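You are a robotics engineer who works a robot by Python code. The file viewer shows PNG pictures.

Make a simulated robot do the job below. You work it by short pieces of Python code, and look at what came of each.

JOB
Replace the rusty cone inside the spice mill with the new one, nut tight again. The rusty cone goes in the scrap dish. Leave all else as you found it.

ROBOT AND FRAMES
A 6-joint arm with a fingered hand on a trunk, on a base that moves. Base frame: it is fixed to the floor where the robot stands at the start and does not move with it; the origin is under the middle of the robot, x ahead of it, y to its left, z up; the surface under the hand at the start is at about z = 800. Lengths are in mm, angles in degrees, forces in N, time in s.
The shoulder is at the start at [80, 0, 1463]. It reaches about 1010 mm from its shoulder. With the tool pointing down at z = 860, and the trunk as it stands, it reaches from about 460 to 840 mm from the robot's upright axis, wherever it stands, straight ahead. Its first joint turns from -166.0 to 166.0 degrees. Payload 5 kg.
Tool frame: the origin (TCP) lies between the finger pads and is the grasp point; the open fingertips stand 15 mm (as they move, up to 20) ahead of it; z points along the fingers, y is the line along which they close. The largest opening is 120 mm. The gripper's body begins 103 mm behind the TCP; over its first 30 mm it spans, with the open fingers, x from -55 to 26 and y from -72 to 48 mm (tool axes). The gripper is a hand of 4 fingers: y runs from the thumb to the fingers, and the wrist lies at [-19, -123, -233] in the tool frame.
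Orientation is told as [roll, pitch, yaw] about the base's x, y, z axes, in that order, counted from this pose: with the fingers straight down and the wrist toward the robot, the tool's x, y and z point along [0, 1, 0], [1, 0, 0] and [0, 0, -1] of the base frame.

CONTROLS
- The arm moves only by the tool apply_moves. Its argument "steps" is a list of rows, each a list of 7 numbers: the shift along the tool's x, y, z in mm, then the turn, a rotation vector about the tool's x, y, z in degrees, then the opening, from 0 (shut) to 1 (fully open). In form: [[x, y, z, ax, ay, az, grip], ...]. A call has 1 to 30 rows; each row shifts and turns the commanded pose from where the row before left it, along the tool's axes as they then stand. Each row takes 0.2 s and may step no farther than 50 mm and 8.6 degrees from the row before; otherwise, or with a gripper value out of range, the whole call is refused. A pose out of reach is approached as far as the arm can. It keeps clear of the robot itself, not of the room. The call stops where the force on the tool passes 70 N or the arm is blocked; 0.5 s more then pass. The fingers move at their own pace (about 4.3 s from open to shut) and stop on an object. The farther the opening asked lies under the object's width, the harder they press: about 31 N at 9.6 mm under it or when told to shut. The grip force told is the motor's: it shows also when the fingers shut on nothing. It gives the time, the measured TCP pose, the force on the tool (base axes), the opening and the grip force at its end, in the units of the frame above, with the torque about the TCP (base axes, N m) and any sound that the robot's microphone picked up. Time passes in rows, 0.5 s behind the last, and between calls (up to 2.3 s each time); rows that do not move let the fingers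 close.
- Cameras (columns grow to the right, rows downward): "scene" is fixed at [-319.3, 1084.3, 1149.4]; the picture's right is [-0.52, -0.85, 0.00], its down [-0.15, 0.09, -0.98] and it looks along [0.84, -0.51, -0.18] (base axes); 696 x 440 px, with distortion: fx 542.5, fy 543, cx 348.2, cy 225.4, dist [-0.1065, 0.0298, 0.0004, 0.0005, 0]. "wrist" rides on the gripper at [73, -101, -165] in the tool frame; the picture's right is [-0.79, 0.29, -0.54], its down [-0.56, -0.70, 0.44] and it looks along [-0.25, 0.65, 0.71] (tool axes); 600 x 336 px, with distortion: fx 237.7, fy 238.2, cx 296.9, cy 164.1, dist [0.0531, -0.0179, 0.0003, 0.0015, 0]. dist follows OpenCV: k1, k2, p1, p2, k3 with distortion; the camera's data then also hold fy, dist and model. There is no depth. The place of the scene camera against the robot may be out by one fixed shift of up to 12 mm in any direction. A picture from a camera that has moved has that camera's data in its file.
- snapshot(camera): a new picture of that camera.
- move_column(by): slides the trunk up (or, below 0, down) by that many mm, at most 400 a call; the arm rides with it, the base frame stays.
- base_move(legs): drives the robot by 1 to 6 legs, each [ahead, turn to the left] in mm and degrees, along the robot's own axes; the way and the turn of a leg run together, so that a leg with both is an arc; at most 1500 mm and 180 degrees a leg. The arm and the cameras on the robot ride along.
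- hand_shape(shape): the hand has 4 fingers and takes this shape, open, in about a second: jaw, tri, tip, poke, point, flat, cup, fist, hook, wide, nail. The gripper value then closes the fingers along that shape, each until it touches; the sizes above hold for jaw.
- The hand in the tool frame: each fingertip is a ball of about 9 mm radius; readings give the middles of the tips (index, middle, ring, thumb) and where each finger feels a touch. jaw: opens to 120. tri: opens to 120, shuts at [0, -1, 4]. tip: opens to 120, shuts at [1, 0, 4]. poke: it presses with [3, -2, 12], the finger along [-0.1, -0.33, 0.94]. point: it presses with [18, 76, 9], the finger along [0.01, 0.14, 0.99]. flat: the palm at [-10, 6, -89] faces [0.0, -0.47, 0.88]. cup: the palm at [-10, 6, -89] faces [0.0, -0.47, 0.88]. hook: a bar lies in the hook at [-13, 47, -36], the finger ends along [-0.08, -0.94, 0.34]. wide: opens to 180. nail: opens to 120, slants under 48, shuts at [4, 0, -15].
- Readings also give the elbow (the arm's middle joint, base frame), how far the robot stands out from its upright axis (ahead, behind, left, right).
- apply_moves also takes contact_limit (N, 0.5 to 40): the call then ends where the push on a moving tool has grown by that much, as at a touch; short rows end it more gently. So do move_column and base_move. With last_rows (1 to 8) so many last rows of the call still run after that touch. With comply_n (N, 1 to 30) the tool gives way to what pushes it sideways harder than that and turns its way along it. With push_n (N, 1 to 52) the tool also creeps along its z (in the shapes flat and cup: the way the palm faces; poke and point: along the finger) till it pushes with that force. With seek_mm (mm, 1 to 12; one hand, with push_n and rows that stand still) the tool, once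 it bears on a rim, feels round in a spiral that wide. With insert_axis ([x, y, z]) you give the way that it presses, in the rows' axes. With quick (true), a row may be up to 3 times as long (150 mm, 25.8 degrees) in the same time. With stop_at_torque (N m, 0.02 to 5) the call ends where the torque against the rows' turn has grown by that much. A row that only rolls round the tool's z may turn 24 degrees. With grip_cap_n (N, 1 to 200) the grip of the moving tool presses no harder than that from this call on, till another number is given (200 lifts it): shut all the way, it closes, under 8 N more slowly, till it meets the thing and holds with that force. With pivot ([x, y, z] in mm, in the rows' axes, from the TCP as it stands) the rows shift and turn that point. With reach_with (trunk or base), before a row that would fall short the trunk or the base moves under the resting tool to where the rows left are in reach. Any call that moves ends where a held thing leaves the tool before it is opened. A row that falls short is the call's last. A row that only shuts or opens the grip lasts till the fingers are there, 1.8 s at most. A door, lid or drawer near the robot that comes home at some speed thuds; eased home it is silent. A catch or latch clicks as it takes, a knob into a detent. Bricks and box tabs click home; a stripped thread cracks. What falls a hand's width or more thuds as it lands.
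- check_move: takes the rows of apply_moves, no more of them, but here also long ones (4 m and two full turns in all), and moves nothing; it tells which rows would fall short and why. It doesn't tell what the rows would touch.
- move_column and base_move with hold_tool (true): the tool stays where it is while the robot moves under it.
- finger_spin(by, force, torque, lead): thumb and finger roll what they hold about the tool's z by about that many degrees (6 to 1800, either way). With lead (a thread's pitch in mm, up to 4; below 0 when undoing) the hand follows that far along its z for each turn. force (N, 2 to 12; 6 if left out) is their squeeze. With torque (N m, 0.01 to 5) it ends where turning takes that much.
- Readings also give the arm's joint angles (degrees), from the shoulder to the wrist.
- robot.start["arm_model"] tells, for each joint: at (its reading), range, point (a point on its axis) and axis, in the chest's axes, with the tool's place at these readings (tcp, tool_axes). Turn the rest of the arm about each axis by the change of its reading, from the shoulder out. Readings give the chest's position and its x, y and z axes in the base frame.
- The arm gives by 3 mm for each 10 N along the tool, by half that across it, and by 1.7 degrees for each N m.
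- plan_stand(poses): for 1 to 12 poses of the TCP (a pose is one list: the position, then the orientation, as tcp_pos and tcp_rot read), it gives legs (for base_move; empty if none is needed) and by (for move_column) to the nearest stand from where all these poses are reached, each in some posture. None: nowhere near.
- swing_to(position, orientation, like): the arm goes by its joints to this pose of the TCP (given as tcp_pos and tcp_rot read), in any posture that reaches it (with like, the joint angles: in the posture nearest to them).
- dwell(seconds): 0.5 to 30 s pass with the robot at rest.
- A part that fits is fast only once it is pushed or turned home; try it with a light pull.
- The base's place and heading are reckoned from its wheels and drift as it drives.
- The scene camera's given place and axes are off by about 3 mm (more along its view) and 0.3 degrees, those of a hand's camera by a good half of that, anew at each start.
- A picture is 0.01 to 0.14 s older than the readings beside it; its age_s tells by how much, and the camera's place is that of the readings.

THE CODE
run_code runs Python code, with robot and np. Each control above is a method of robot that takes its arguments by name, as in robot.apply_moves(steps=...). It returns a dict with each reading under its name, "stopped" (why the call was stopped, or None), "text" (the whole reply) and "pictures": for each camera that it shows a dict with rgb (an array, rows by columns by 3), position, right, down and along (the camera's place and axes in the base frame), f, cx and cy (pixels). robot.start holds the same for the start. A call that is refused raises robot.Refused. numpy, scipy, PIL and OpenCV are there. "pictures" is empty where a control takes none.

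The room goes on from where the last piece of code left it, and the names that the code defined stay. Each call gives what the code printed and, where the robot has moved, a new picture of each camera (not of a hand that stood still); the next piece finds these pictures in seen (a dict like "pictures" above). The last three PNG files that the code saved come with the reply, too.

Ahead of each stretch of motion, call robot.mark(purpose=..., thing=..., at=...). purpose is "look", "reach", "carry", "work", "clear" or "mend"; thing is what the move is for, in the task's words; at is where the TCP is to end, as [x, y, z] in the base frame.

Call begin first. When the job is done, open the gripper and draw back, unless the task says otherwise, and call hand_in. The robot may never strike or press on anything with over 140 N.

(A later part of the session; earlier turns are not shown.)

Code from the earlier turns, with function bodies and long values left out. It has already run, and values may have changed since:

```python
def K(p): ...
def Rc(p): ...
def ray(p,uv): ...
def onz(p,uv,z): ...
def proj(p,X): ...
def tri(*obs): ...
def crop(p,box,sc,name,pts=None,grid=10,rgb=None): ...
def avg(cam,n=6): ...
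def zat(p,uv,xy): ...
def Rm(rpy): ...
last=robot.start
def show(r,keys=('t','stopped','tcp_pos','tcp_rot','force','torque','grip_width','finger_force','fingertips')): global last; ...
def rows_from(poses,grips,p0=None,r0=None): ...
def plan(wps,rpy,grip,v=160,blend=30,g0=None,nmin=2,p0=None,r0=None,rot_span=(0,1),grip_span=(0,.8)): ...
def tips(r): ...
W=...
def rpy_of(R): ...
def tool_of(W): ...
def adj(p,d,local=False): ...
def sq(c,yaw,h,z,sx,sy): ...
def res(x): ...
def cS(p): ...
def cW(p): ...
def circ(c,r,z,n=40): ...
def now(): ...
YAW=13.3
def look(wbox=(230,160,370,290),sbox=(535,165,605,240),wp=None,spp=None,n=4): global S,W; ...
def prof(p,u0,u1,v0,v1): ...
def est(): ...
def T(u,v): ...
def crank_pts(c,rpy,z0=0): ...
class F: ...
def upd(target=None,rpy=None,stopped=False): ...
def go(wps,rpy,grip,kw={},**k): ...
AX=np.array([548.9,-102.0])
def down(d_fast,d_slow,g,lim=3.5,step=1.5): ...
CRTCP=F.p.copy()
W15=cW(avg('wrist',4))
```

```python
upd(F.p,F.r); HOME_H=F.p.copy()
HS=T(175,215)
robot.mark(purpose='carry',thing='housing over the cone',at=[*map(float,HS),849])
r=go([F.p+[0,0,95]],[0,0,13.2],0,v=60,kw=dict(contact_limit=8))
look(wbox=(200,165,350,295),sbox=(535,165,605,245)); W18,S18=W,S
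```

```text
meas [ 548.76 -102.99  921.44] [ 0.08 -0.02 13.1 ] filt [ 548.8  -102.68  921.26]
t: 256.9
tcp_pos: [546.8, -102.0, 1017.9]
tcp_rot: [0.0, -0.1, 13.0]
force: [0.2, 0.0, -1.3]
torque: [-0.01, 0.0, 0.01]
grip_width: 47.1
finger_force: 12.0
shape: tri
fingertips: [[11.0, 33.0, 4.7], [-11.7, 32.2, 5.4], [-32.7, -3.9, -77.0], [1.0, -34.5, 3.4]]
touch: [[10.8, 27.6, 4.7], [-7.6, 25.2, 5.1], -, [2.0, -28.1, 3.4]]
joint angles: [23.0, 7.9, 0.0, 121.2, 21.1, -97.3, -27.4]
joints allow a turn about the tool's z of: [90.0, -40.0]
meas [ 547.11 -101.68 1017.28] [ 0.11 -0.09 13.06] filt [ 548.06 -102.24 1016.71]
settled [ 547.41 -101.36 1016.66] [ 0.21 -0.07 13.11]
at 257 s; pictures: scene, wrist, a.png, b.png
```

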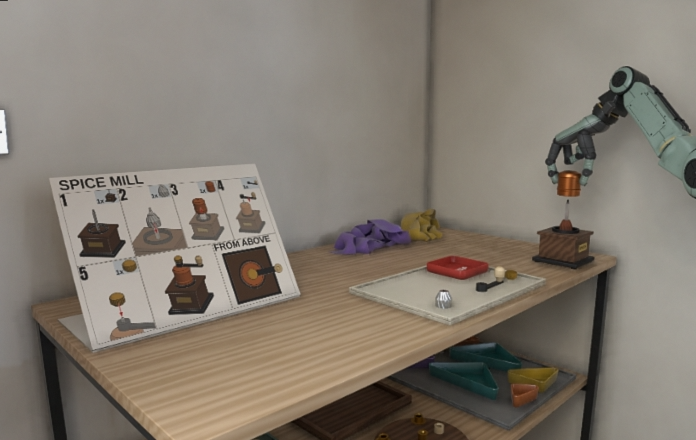

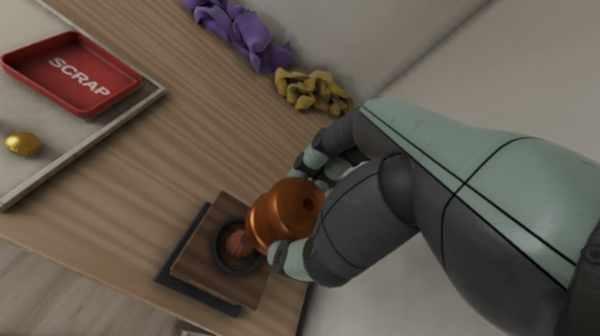

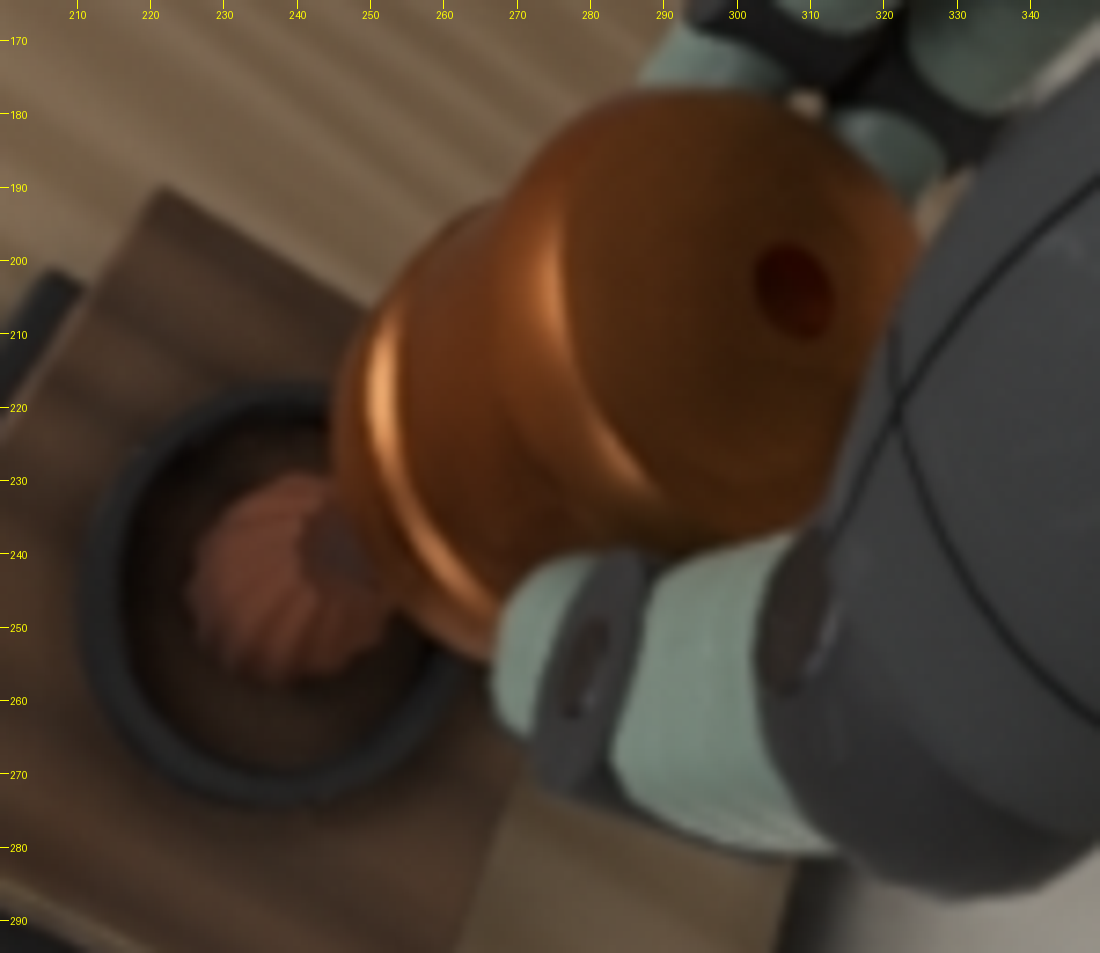

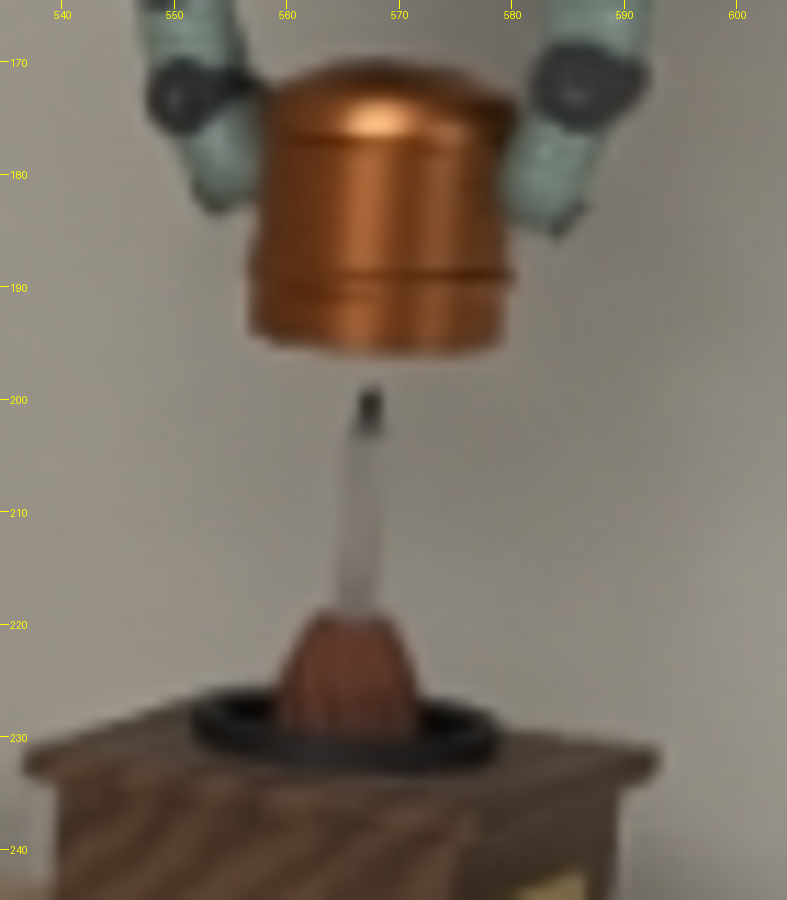

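```python
r=go([(548,-90,1026),(*HS,1000),(*HS,856)],[0,0,YAW],0,v=230,blend=100)
r=down(3,12,0)
look(wbox=(200,165,350,295),sbox=(380,235,470,310)); W19,S19=W,S
```

```text
t: 261.2
tcp_pos: [561.0, 352.9, 853.5]
tcp_rot: [-0.1, -0.1, 13.4]
force: [-0.4, 0.4, -2.2]
torque: [-0.02, 0.0, -0.02]
grip_width: 47.0
finger_force: 12.3
shape: tri
fingertips: [[11.0, 33.0, 4.7], [-11.1, 32.0, 4.7], [-32.7, -3.9, -77.0], [0.3, -35.3, 4.3]]
touch: [[10.4, 27.0, 4.8], [-6.6, 26.0, 4.7], -, [1.9, -28.2, 3.8]]
joint angles: [-39.8, 13.9, 0.0, 84.3, -17.3, -65.2, 29.1]
joints allow a turn about the tool's z of: [90.0, -120.0]
meas [561.45 353.36 853.5 ] [-0.02 -0.04 13.4 ] filt [562.94 353.45 854.9 ]
t: 262.7
tcp_pos: [562.7, 354.0, 849.2]
tcp_rot: [-0.1, -0.1, 13.4]
force: [0.6, 0.4, -0.3]
torque: [-0.02, 0.03, 0.02]
grip_width: 47.0
finger_force: 11.9
shape: tri
fingertips: [[11.4, 32.5, 4.5], [-11.1, 32.0, 4.7], [-32.7, -3.9, -77.0], [0.3, -35.3, 4.3]]
touch: [[9.6, 27.4, 4.9], [-6.5, 26.4, 4.0], -, [2.1, -27.5, 3.8]]
joint angles: [-39.8, 14.1, 0.0, 83.1, -17.4, -64.2, 29.3]
joints allow a turn about the tool's z of: [90.0, -120.0]
stopped in row 5: the force on the tool changed by as much as was asked; the commanded pose now lies on the row's line, as far along as the tool got
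meas [563.55 353.97 849.18] [-0.09 -0.12 13.42] filt [563.26 353.72 849.15]
settled [564.4  353.94 849.17] [-0.08 -0.15 13.45]
at 263 s; pictures: scene, wrist, a.png, b.png
```

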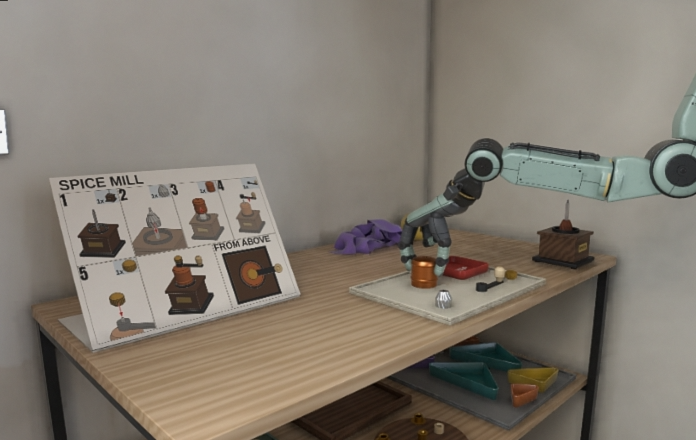

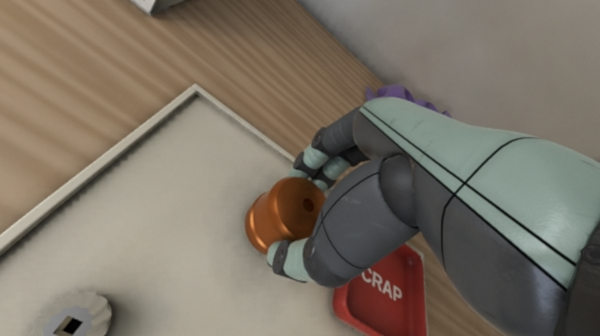

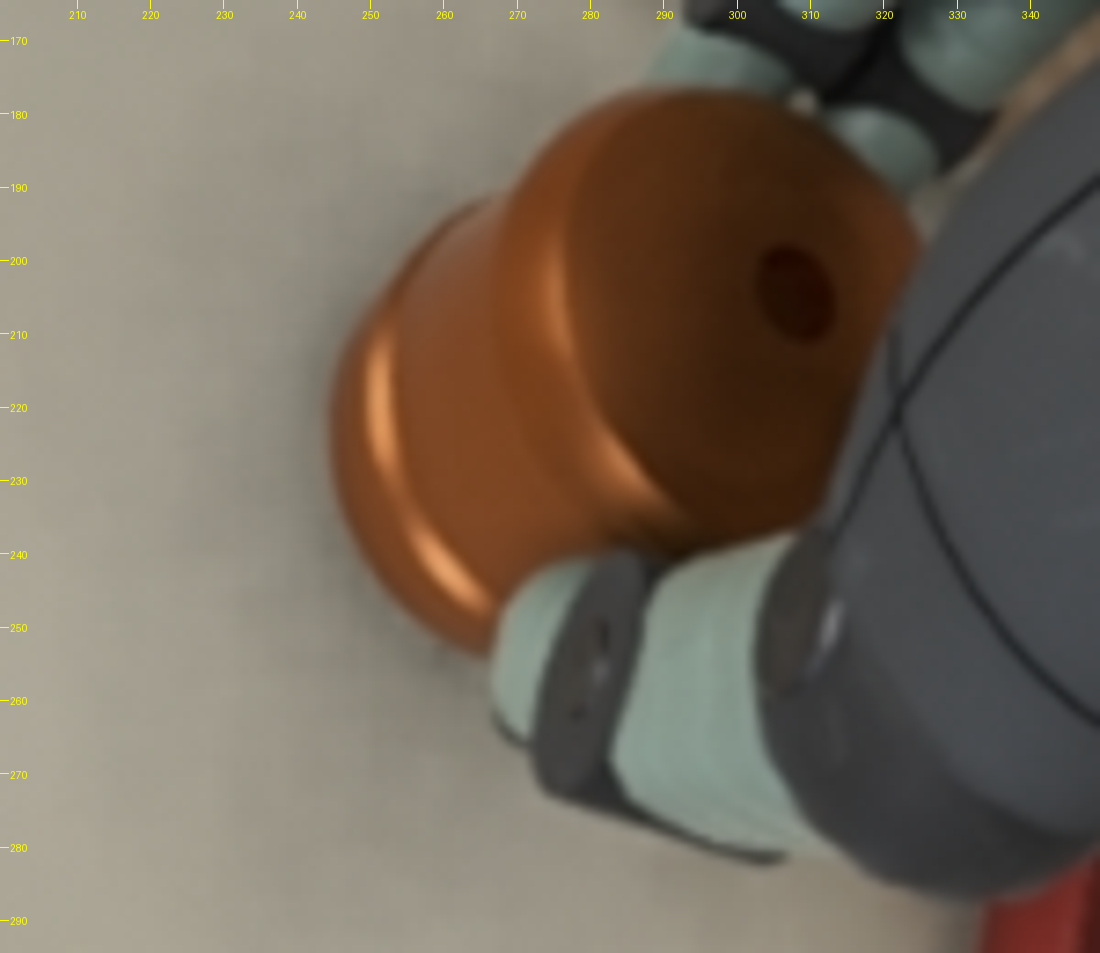

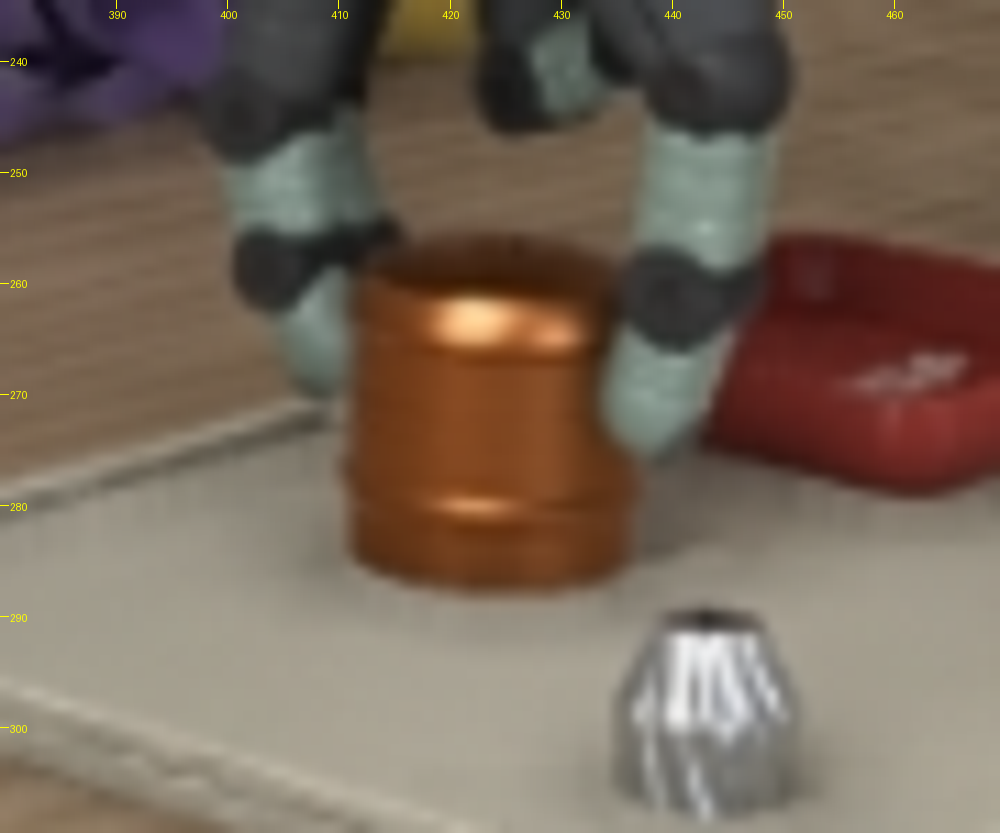

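```python
HSTCP=F.p.copy()
robot.mark(purpose='clear',thing='housing over the cone',at=[*map(float,HSTCP)])
r=show(robot.apply_moves(steps=[[0,0,0,0,0,0,.6]]))
W20=cW(avg('wrist',4));S20=cS(avg('scene',4))
robot.mark(purpose='reach',thing='rusty cone',at=[*map(float,AX),902])
r=go([(*HSTCP[:2],1010),(548.8,-102.3,1035),(548.8,-102.3,975)],[0,0,YAW],.45,v=230,blend=100,g0=.6,grip_span=(.15,1))
def cone_pts(c,z0): return np.vstack([circ(c,16,z0,30),circ(c,16,z0+14,30),circ(c,8.5,z0+30,20)])
def shaft_pts(): return np.vstack([[sq(AX,YAW,3.25,z,a,b) for a in(-1,1) for b in(-1,1) for z in(910,930,953)],[[*AX,962.7]]])
P=np.vstack([cone_pts(AX,880),circ(AX,28.5,886.5),circ(AX,34,886.5),shaft_pts()])
look(wbox=(215,185,315,280),sbox=(545,185,590,240),wp=P,spp=P); W21,S21=W,S
crop(W,(215,185,315,280),10,'c.png')
```

```text
t: 264.3
tcp_pos: [563.8, 353.5, 848.6]
tcp_rot: [-0.1, -0.2, 13.4]
force: [0.1, 0.2, -0.6]
mean force: [0.2, -0.02, 0.32]
torque: [-0.01, 0.02, -0.01]
grip_width: 72.6
finger_force: 0.1
shape: tri
fingertips: [[12.1, 44.4, 5.1], [-10.6, 44.5, 5.2], [-32.8, -8.7, -65.3], [0.3, -46.8, 4.0]]
joint angles: [-39.8, 14.0, 0.0, 83.2, -17.4, -64.2, 29.3]
joints allow a turn about the tool's z of: [90.0, -120.0]
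t: 268.8
tcp_pos: [548.2, -102.2, 975.8]
tcp_rot: [0.0, -0.2, 13.4]
force: [-0.3, 0.4, 0.2]
torque: [0.05, 0.0, 0.0]
grip_width: 53.2
finger_force: 0.1
shape: tri
fingertips: [[11.0, 34.9, 4.3], [-10.8, 36.3, 4.6], [-32.8, -8.7, -65.3], [-0.4, -37.0, 4.1]]
joint angles: [23.0, 5.1, 0.0, 116.9, 20.9, -90.7, -30.2]
joints allow a turn about the tool's z of: [100.0, -50.0]
meas [ 548.25 -101.46  975.69] [ 0.07 -0.17 13.4 ] filt [ 548.55 -101.91  975.39]
settled [ 548.3  -100.73  975.58] [ 0.14 -0.15 13.4 ]
at 269 s; pictures: scene, wrist, a.png, b.png, c.png
```

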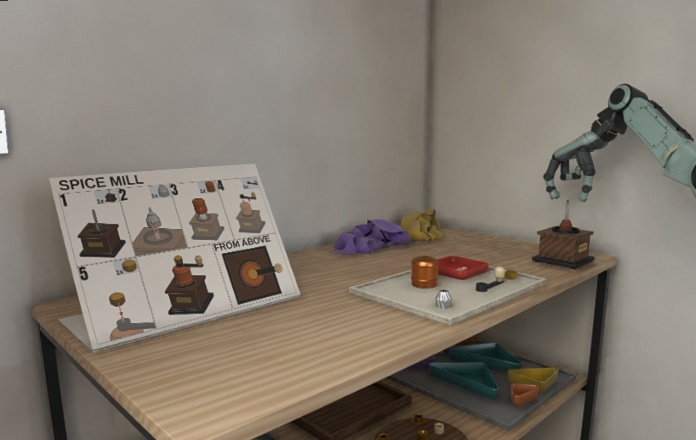

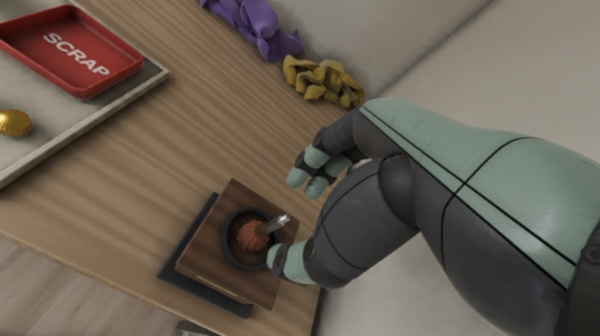

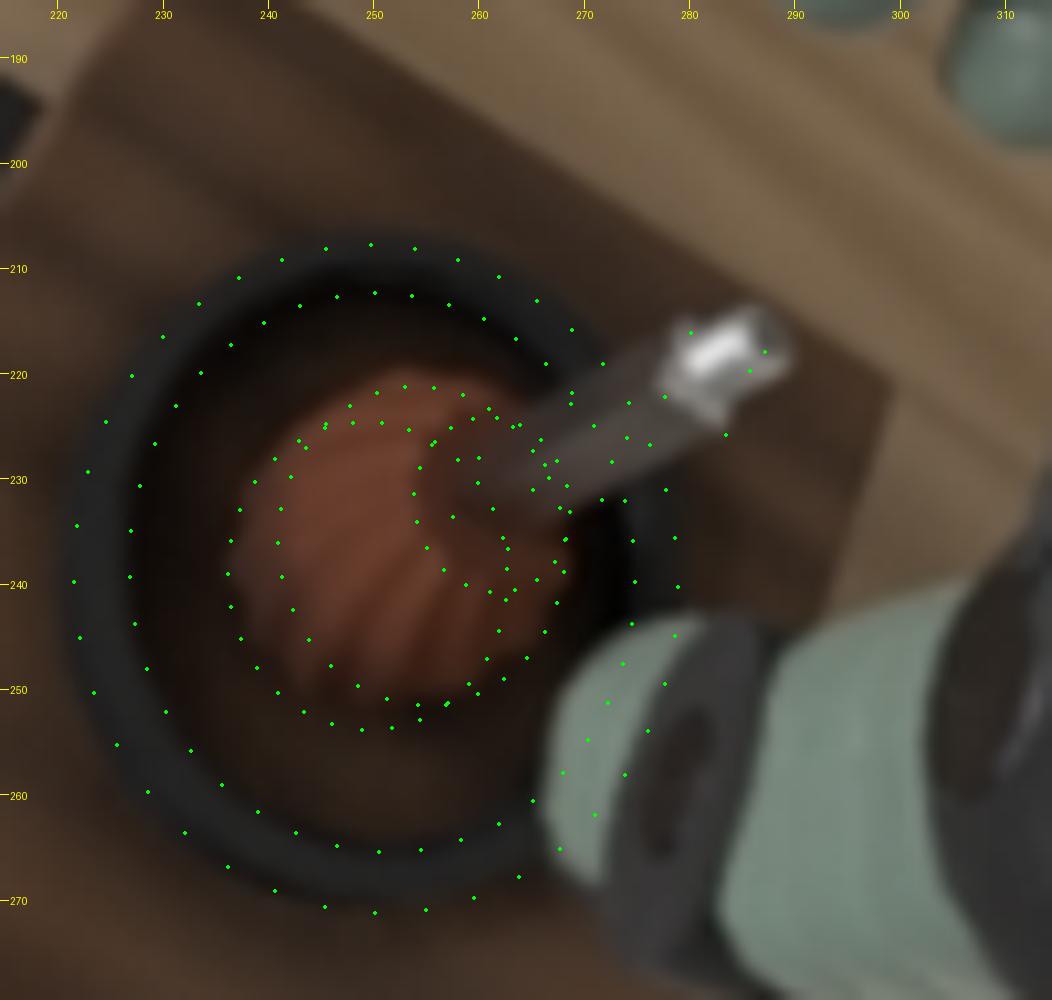

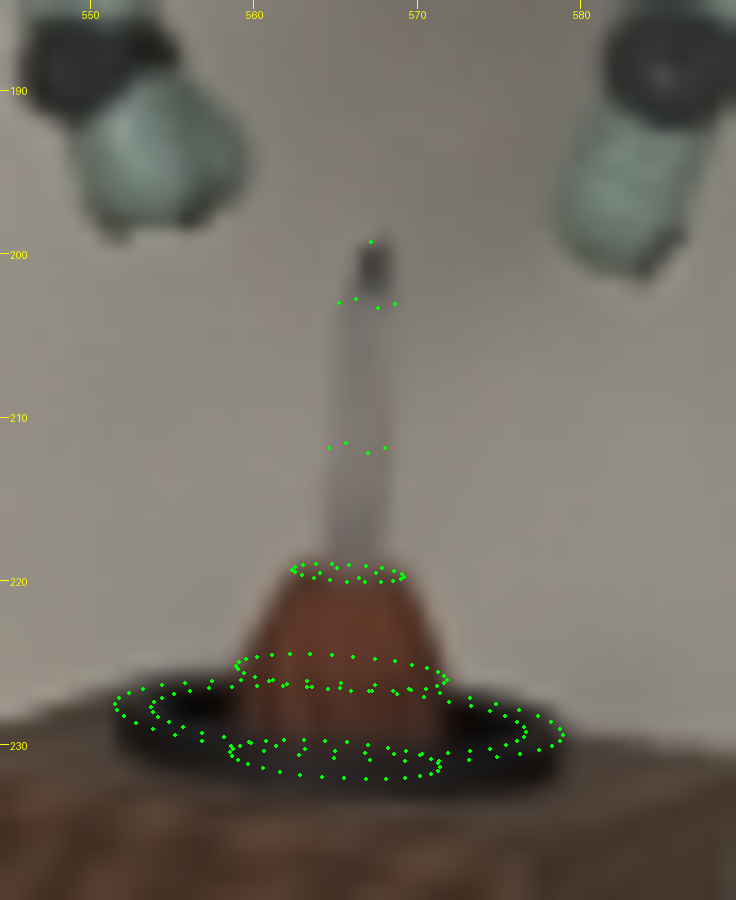

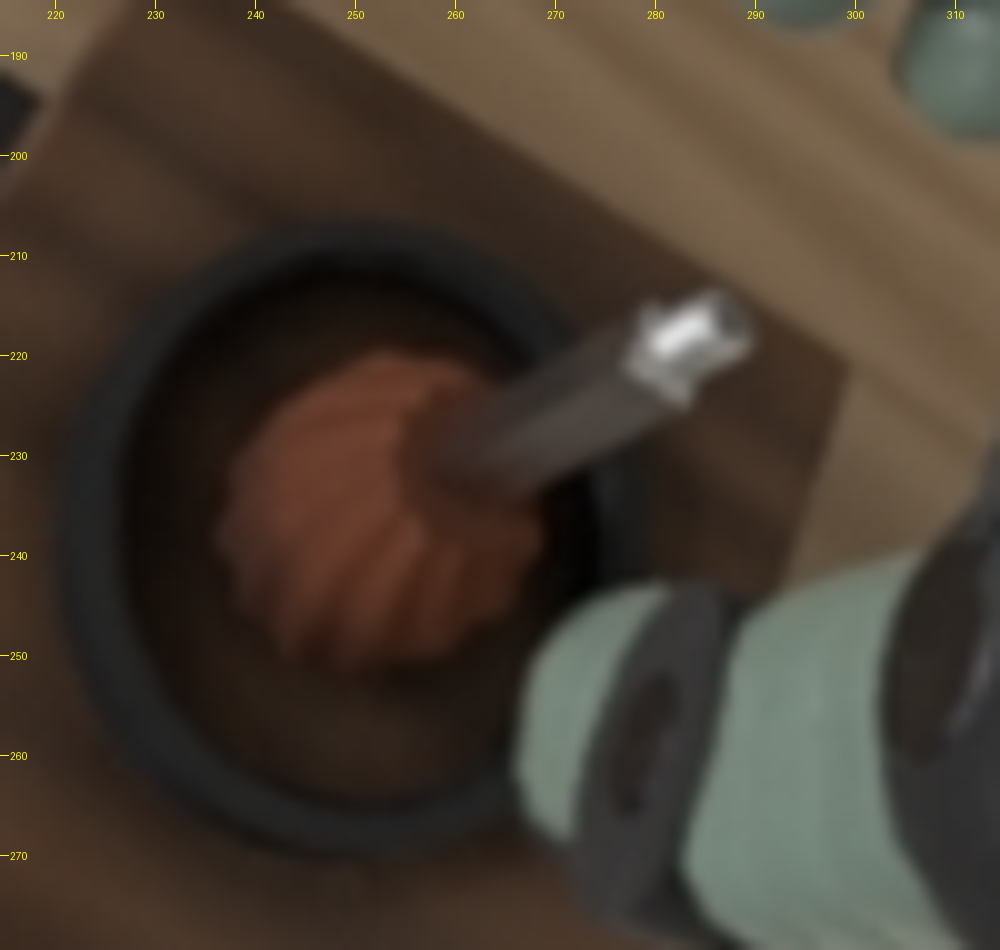

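```python
r=go([(548.8,-102.4,908)],[0,0,YAW],.31,v=90)
r=down(2,6,.31,lim=3)
look(wbox=(240,170,340,265),sbox=(540,190,595,245),spp=tips(last)); W22,S22=W,S
```

```text
t: 270.4
tcp_pos: [548.5, -104.1, 909.4]
tcp_rot: [-0.1, -0.2, 13.4]
force: [-0.1, 0.0, 0.0]
torque: [0.02, -0.04, 0.01]
grip_width: 38.0
finger_force: 0.1
shape: tri
fingertips: [[11.0, 27.8, 4.9], [-10.4, 27.4, 4.9], [-33.1, -8.3, -65.2], [-0.6, -27.7, 3.2]]
joint angles: [23.1, 2.1, 0.0, 108.8, 21.3, -80.2, -34.3]
joints allow a turn about the tool's z of: [120.0, -70.0]
meas [ 549.05 -103.49  909.33] [-0.04 -0.18 13.4 ] filt [ 548.91 -102.89  908.64]
t: 271.9
tcp_pos: [547.8, -103.8, 904.2]
tcp_rot: [-0.1, -0.1, 13.4]
force: [-0.3, -0.9, 0.7]
torque: [-0.02, -0.03, 0.01]
grip_width: 38.2
finger_force: 0.1
shape: tri
fingertips: [[11.0, 27.8, 4.9], [-10.4, 27.4, 4.9], [-33.1, -8.3, -65.2], [0.1, -29.3, 3.2]]
touch: [-, -, -, [5.6, -32.6, 14.8]]
joint angles: [23.0, 1.8, 0.0, 108.2, 21.3, -79.4, -34.6]
joints allow a turn about the tool's z of: [120.0, -70.0]
stopped in row 5: the force on the tool changed by as much as was asked; the commanded pose now lies on the row's line, as far along as the tool got
meas [ 547.95 -103.36  903.88] [-0.05 -0.09 13.44] filt [ 548.41 -103.13  903.87]
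settled [ 548.1  -102.92  903.56] [-0.01 -0.09 13.48]
at 272 s; pictures: scene, wrist, a.png, b.png
```

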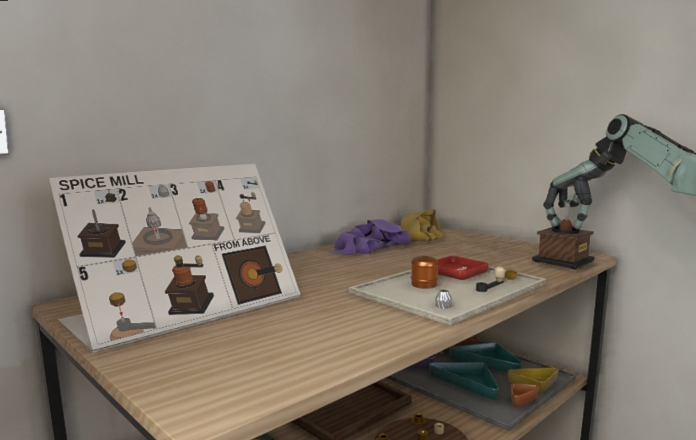

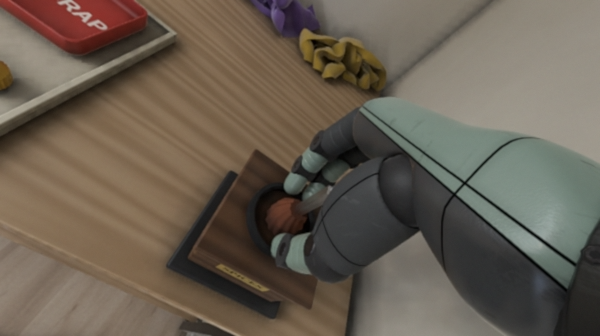

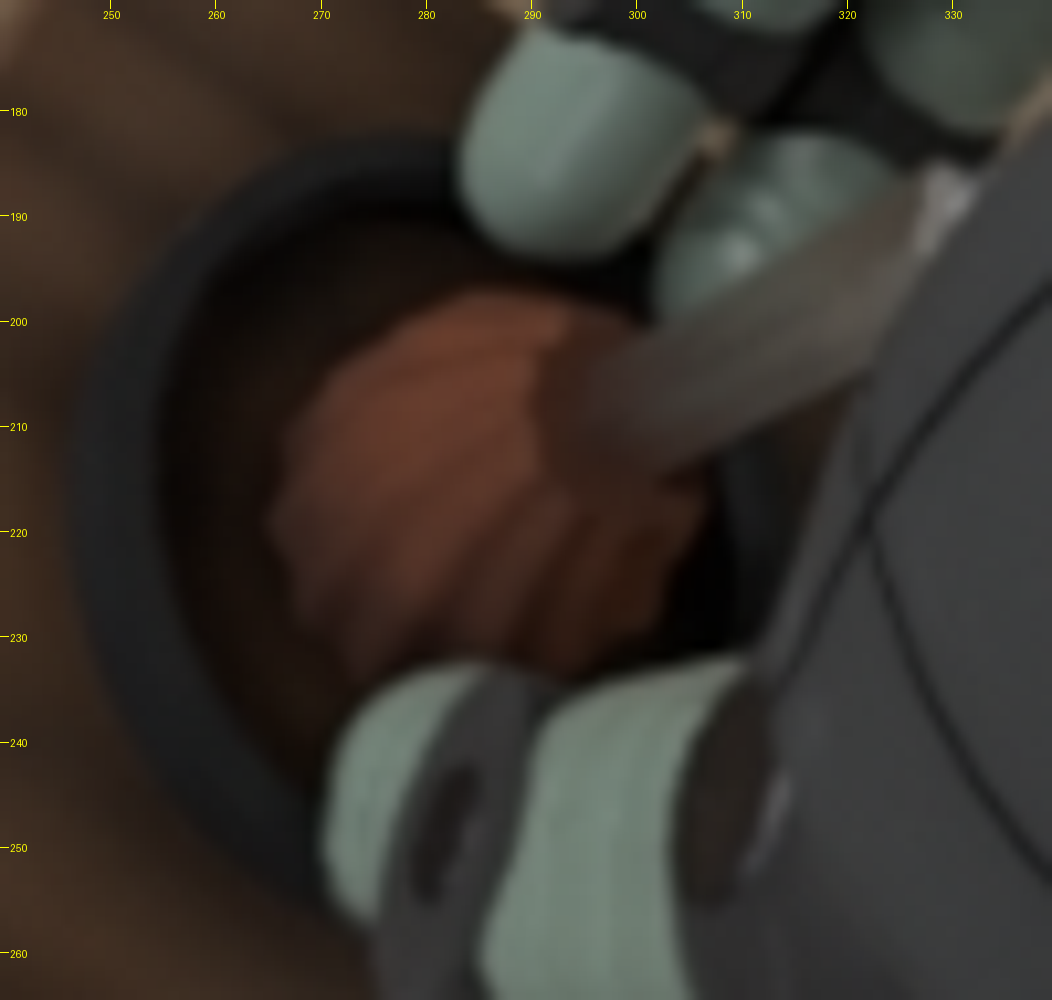

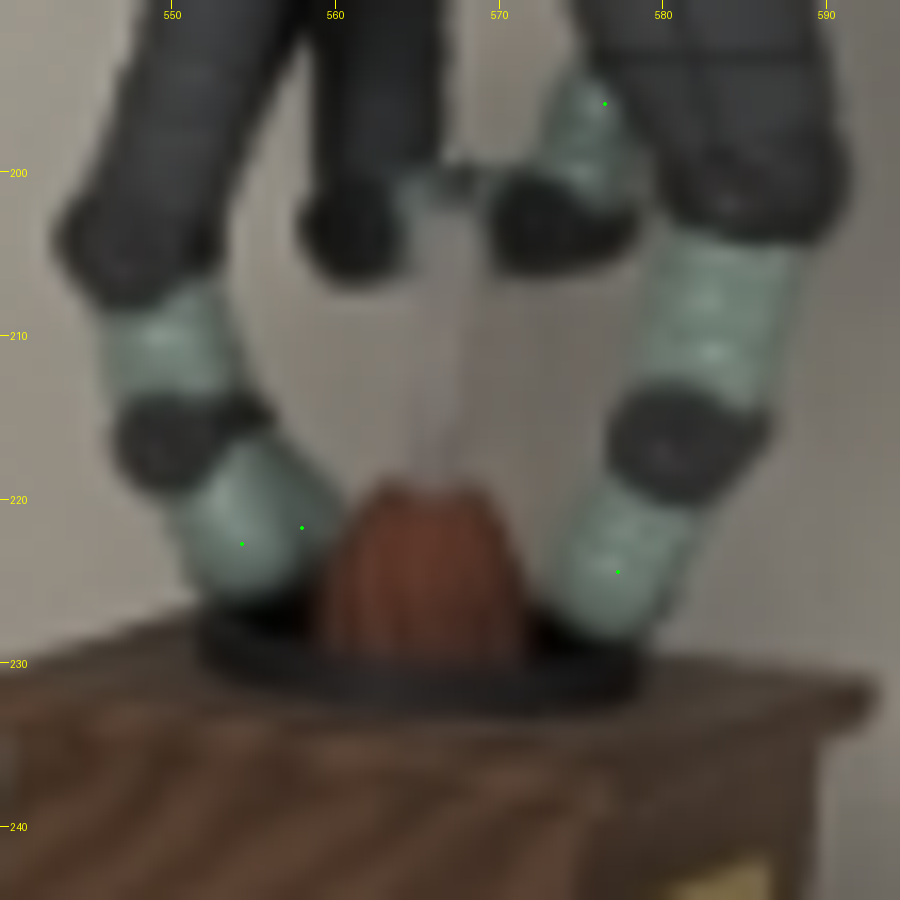

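```python
r=show(robot.apply_moves(steps=[[0.4,0.4,0,0,0,0,0]]+[[0,0,0,0,0,0,0]]*3,grip_cap_n=9))
upd(F.p+Rm(F.r)@[.4,.4,0],F.r)
W23=cW(avg('wrist',4));S23=cS(avg('scene',4)); HOME_C=F.p.copy()
DISH=np.array([606.,221.])
robot.mark(purpose='carry',thing='rusty cone',at=[606,221,835])
r=go([F.p+[0,0,25]],[0,0,YAW],0,v=40,kw=dict(contact_limit=6))
look(wbox=(240,170,340,265),sbox=(540,180,595,240),spp=tips(last)); W24,S24=W,S
crop(W23,(240,170,340,265),10,'c.png')
```

```text
t: 273.8
tcp_pos: [548.1, -102.2, 905.4]
tcp_rot: [-0.1, -0.2, 13.4]
force: [-0.3, 0.4, 1.6]
mean force: [-0.49, 0.15, 1.67]
torque: [0.01, 0.0, 0.03]
grip_width: 22.5
finger_force: 9.3
shape: tri
fingertips: [[10.5, 19.7, 5.0], [-11.6, 16.8, 3.9], [-33.1, -7.9, -74.9], [0.5, -21.3, 2.9]]
touch: [[8.9, 14.9, 8.1], [-8.2, 11.7, 6.6], -, [0.9, -14.7, 7.0]]
joint angles: [22.9, 1.8, 0.0, 108.3, 21.3, -79.5, -34.5]
joints allow a turn about the tool's z of: [120.0, -70.0]
meas [ 548.82 -102.34  904.73] [-0.08 -0.21 13.4 ] filt [ 548.76 -102.5   904.37]
t: 275.3
tcp_pos: [549.2, -101.3, 928.2]
tcp_rot: [-0.1, -0.2, 13.4]
force: [-1.8, -1.4, -0.9]
torque: [0.02, 0.02, 0.01]
grip_width: 15.0
finger_force: 8.0
shape: tri
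fingertips: [[10.5, 14.4, 3.7], [-12.0, 11.9, 3.6], [-33.3, -6.2, -76.2], [-0.3, -13.5, 1.8]]
touch: [-, -, -, [-0.2, -3.2, 1.7]]
joint angles: [22.9, 2.7, 0.0, 111.2, 21.0, -83.0, -33.1]
joints allow a turn about the tool's z of: [110.0, -70.0]
stopped in row 5: the held thing left the tool; the commanded pose is now the measured one
meas [ 548.91 -102.03  927.75] [-0.05 -0.15 13.42] filt [ 548.84 -102.26  927.75]
settled [ 548.63 -102.76  927.29] [ 0.   -0.11 13.44]
at 276 s; pictures: scene, wrist, a.png, b.png, c.png
```

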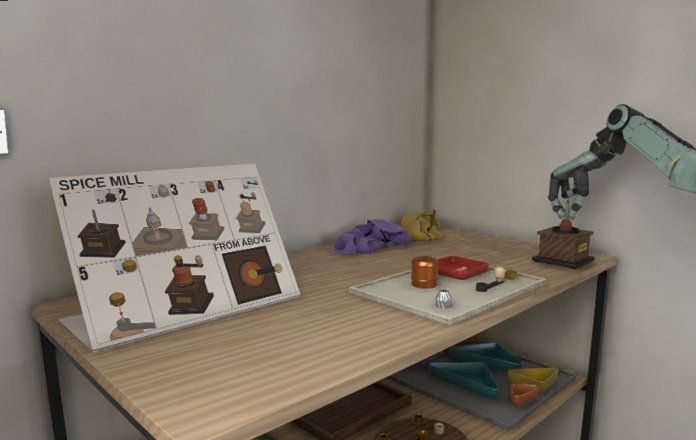

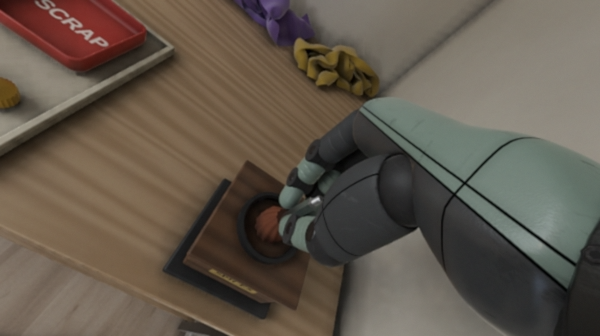

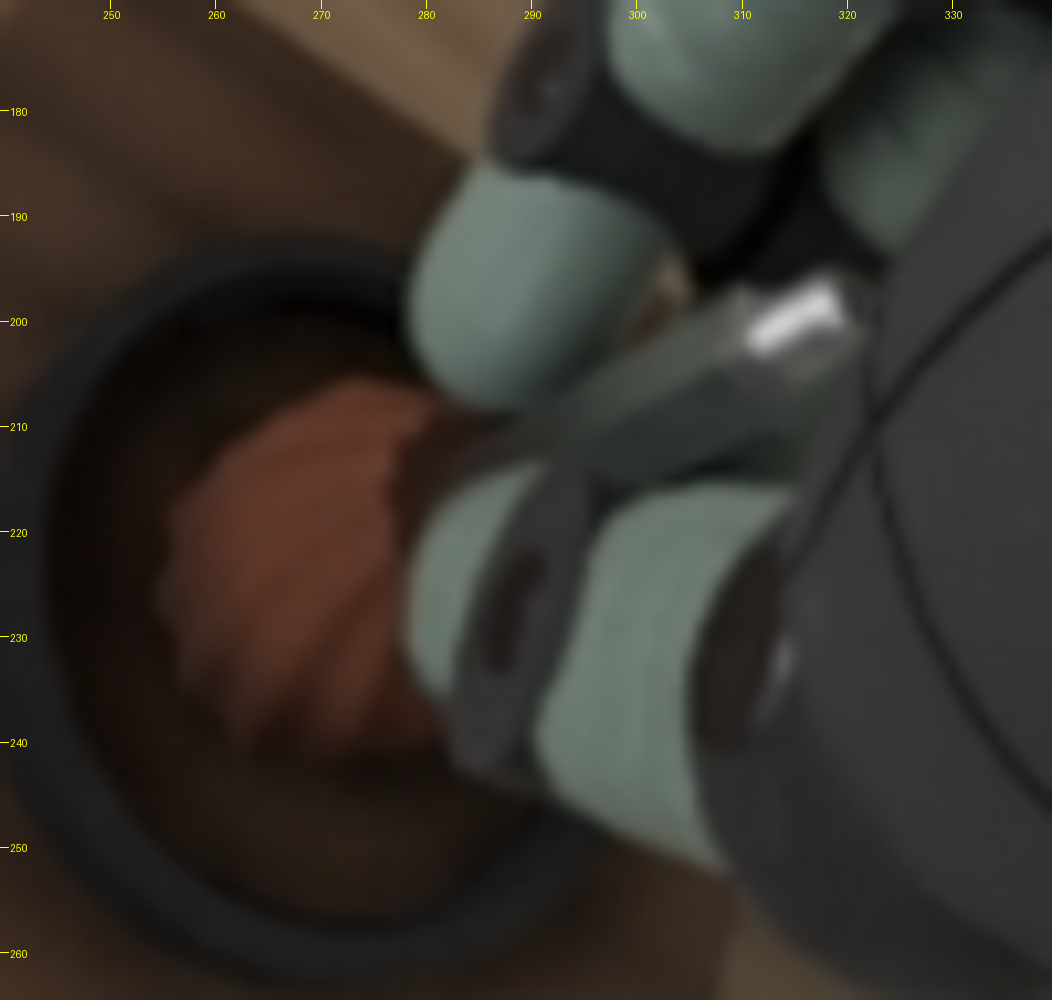

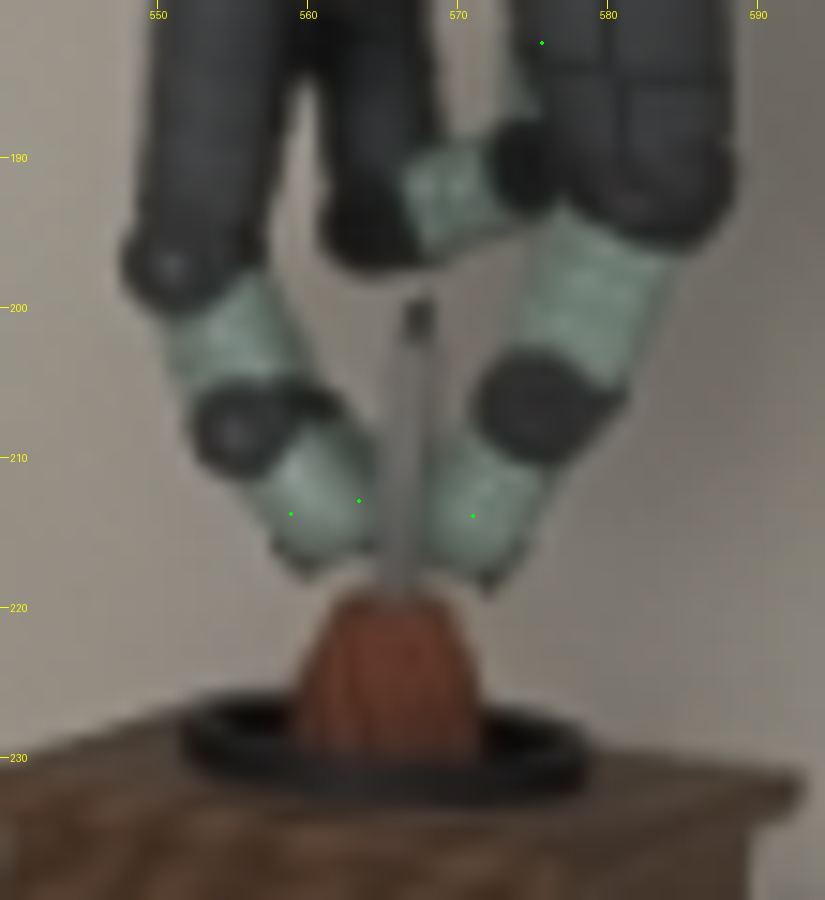

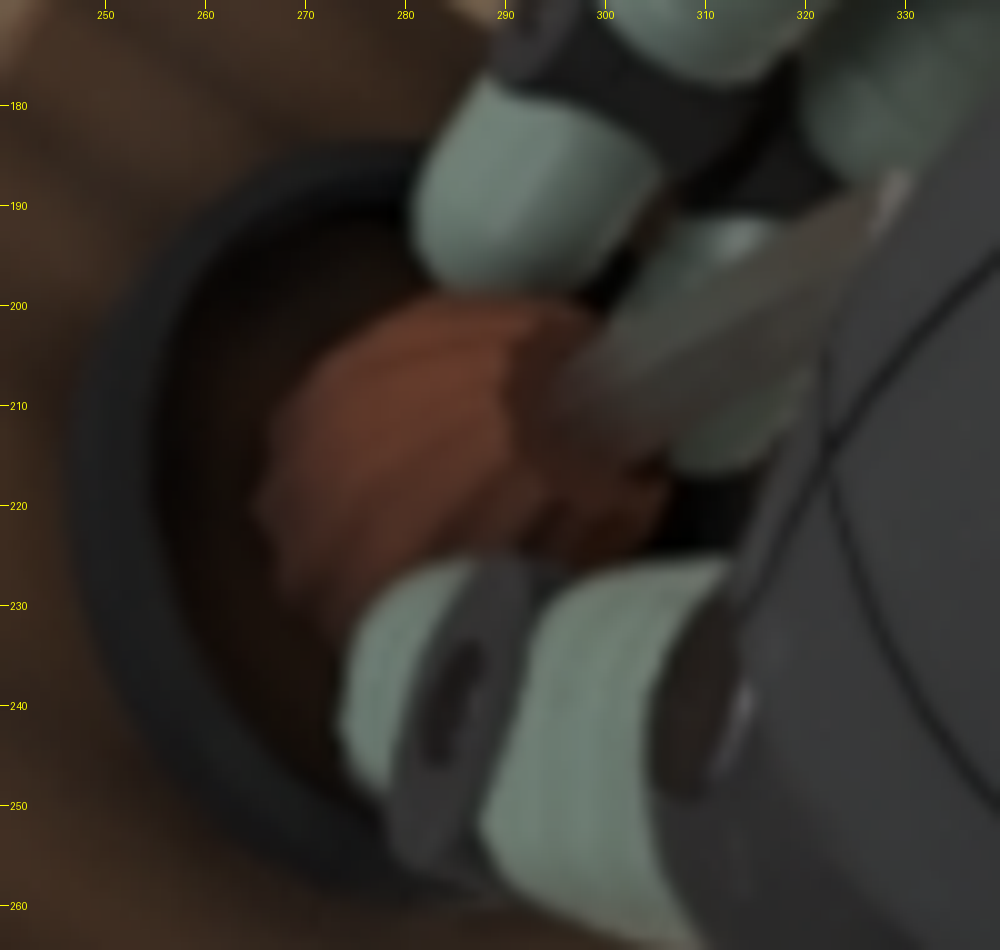

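```python
robot.mark(purpose='mend',thing='rusty cone',at=[549.5,-105,890])
r=show(robot.apply_moves(steps=[[0,0,0,0,0,0,.25]]))
r=go([(549.6,-105.2,938)],[0,0,YAW],.4,v=60)
show(robot.hand_shape(shape='nail'))
r=show(robot.apply_moves(steps=[[0,0,0,0,0,0,.31]]*2))
upd(F.p,F.r)
look(wbox=(240,160,350,265),sbox=(540,180,595,240),spp=tips(last)); W25,S25=W,S
```

```text
t: 276.8
tcp_pos: [549.6, -101.3, 928.1]
tcp_rot: [-0.1, -0.2, 13.4]
force: [0.0, -0.1, 0.9]
mean force: [-1.15, -0.32, -0.2]
torque: [0.0, -0.02, -0.01]
grip_width: 29.0
finger_force: 0.1
shape: tri
fingertips: [[10.7, 24.3, 5.0], [-10.7, 24.1, 4.4], [-33.4, -8.0, -64.9], [-0.1, -25.2, 4.2]]
joint angles: [22.9, 2.7, 0.0, 111.2, 21.0, -83.0, -33.1]
joints allow a turn about the tool's z of: [110.0, -70.0]
t: 277.6
tcp_pos: [551.1, -105.5, 938.6]
tcp_rot: [-0.1, -0.2, 13.4]
force: [0.0, 0.9, 0.2]
torque: [0.01, 0.01, -0.01]
grip_width: 45.5
finger_force: 0.0
shape: tri
fingertips: [[11.6, 33.3, 4.8], [-11.7, 33.6, 4.9], [-33.4, -8.0, -64.9], [-0.5, -34.7, 3.2]]
joint angles: [23.2, 3.4, 0.0, 112.1, 21.1, -84.6, -32.8]
joints allow a turn about the tool's z of: [110.0, -60.0]
meas [ 551.19 -105.39  937.83] [-0.07 -0.22 13.35] filt [ 550.34 -105.29  937.9 ]
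t: 278.5
tcp_pos: [551.1, -105.4, 938.4]
tcp_rot: [-0.1, -0.2, 13.4]
force: [-1.0, 0.1, 0.6]
torque: [0.01, -0.01, -0.02]
grip_width: 118.6
finger_force: 0.0
shape: nail
fingertips: [[1.4, 66.8, 3.4], [-12.6, -4.3, -51.0], [-33.4, -8.0, -64.9], [0.3, -69.2, 3.2]]
joint angles: [23.2, 3.4, 0.0, 112.1, 21.1, -84.6, -32.8]
t: 280.9
tcp_pos: [551.1, -105.4, 938.4]
tcp_rot: [-0.1, -0.2, 13.4]
force: [0.3, 0.3, 0.7]
mean force: [0.03, 0.17, 0.16]
torque: [-0.03, -0.03, -0.02]
grip_width: 36.7
finger_force: 0.0
shape: nail
fingertips: [[2.9, 27.2, -14.4], [-12.3, -4.6, -55.9], [-33.8, -8.0, -66.2], [2.8, -29.4, -16.0]]
joint angles: [23.2, 3.4, 0.0, 112.1, 21.1, -84.6, -32.8]
joints allow a turn about the tool's z of: [110.0, -60.0]
meas [ 551.19 -105.27  937.64] [-0.06 -0.2  13.35] filt [ 550.72 -105.28  937.78]
settled [ 551.28 -105.13  936.88] [-0.02 -0.2  13.31]
at 281 s; pictures: scene, wrist, a.png, b.png
```

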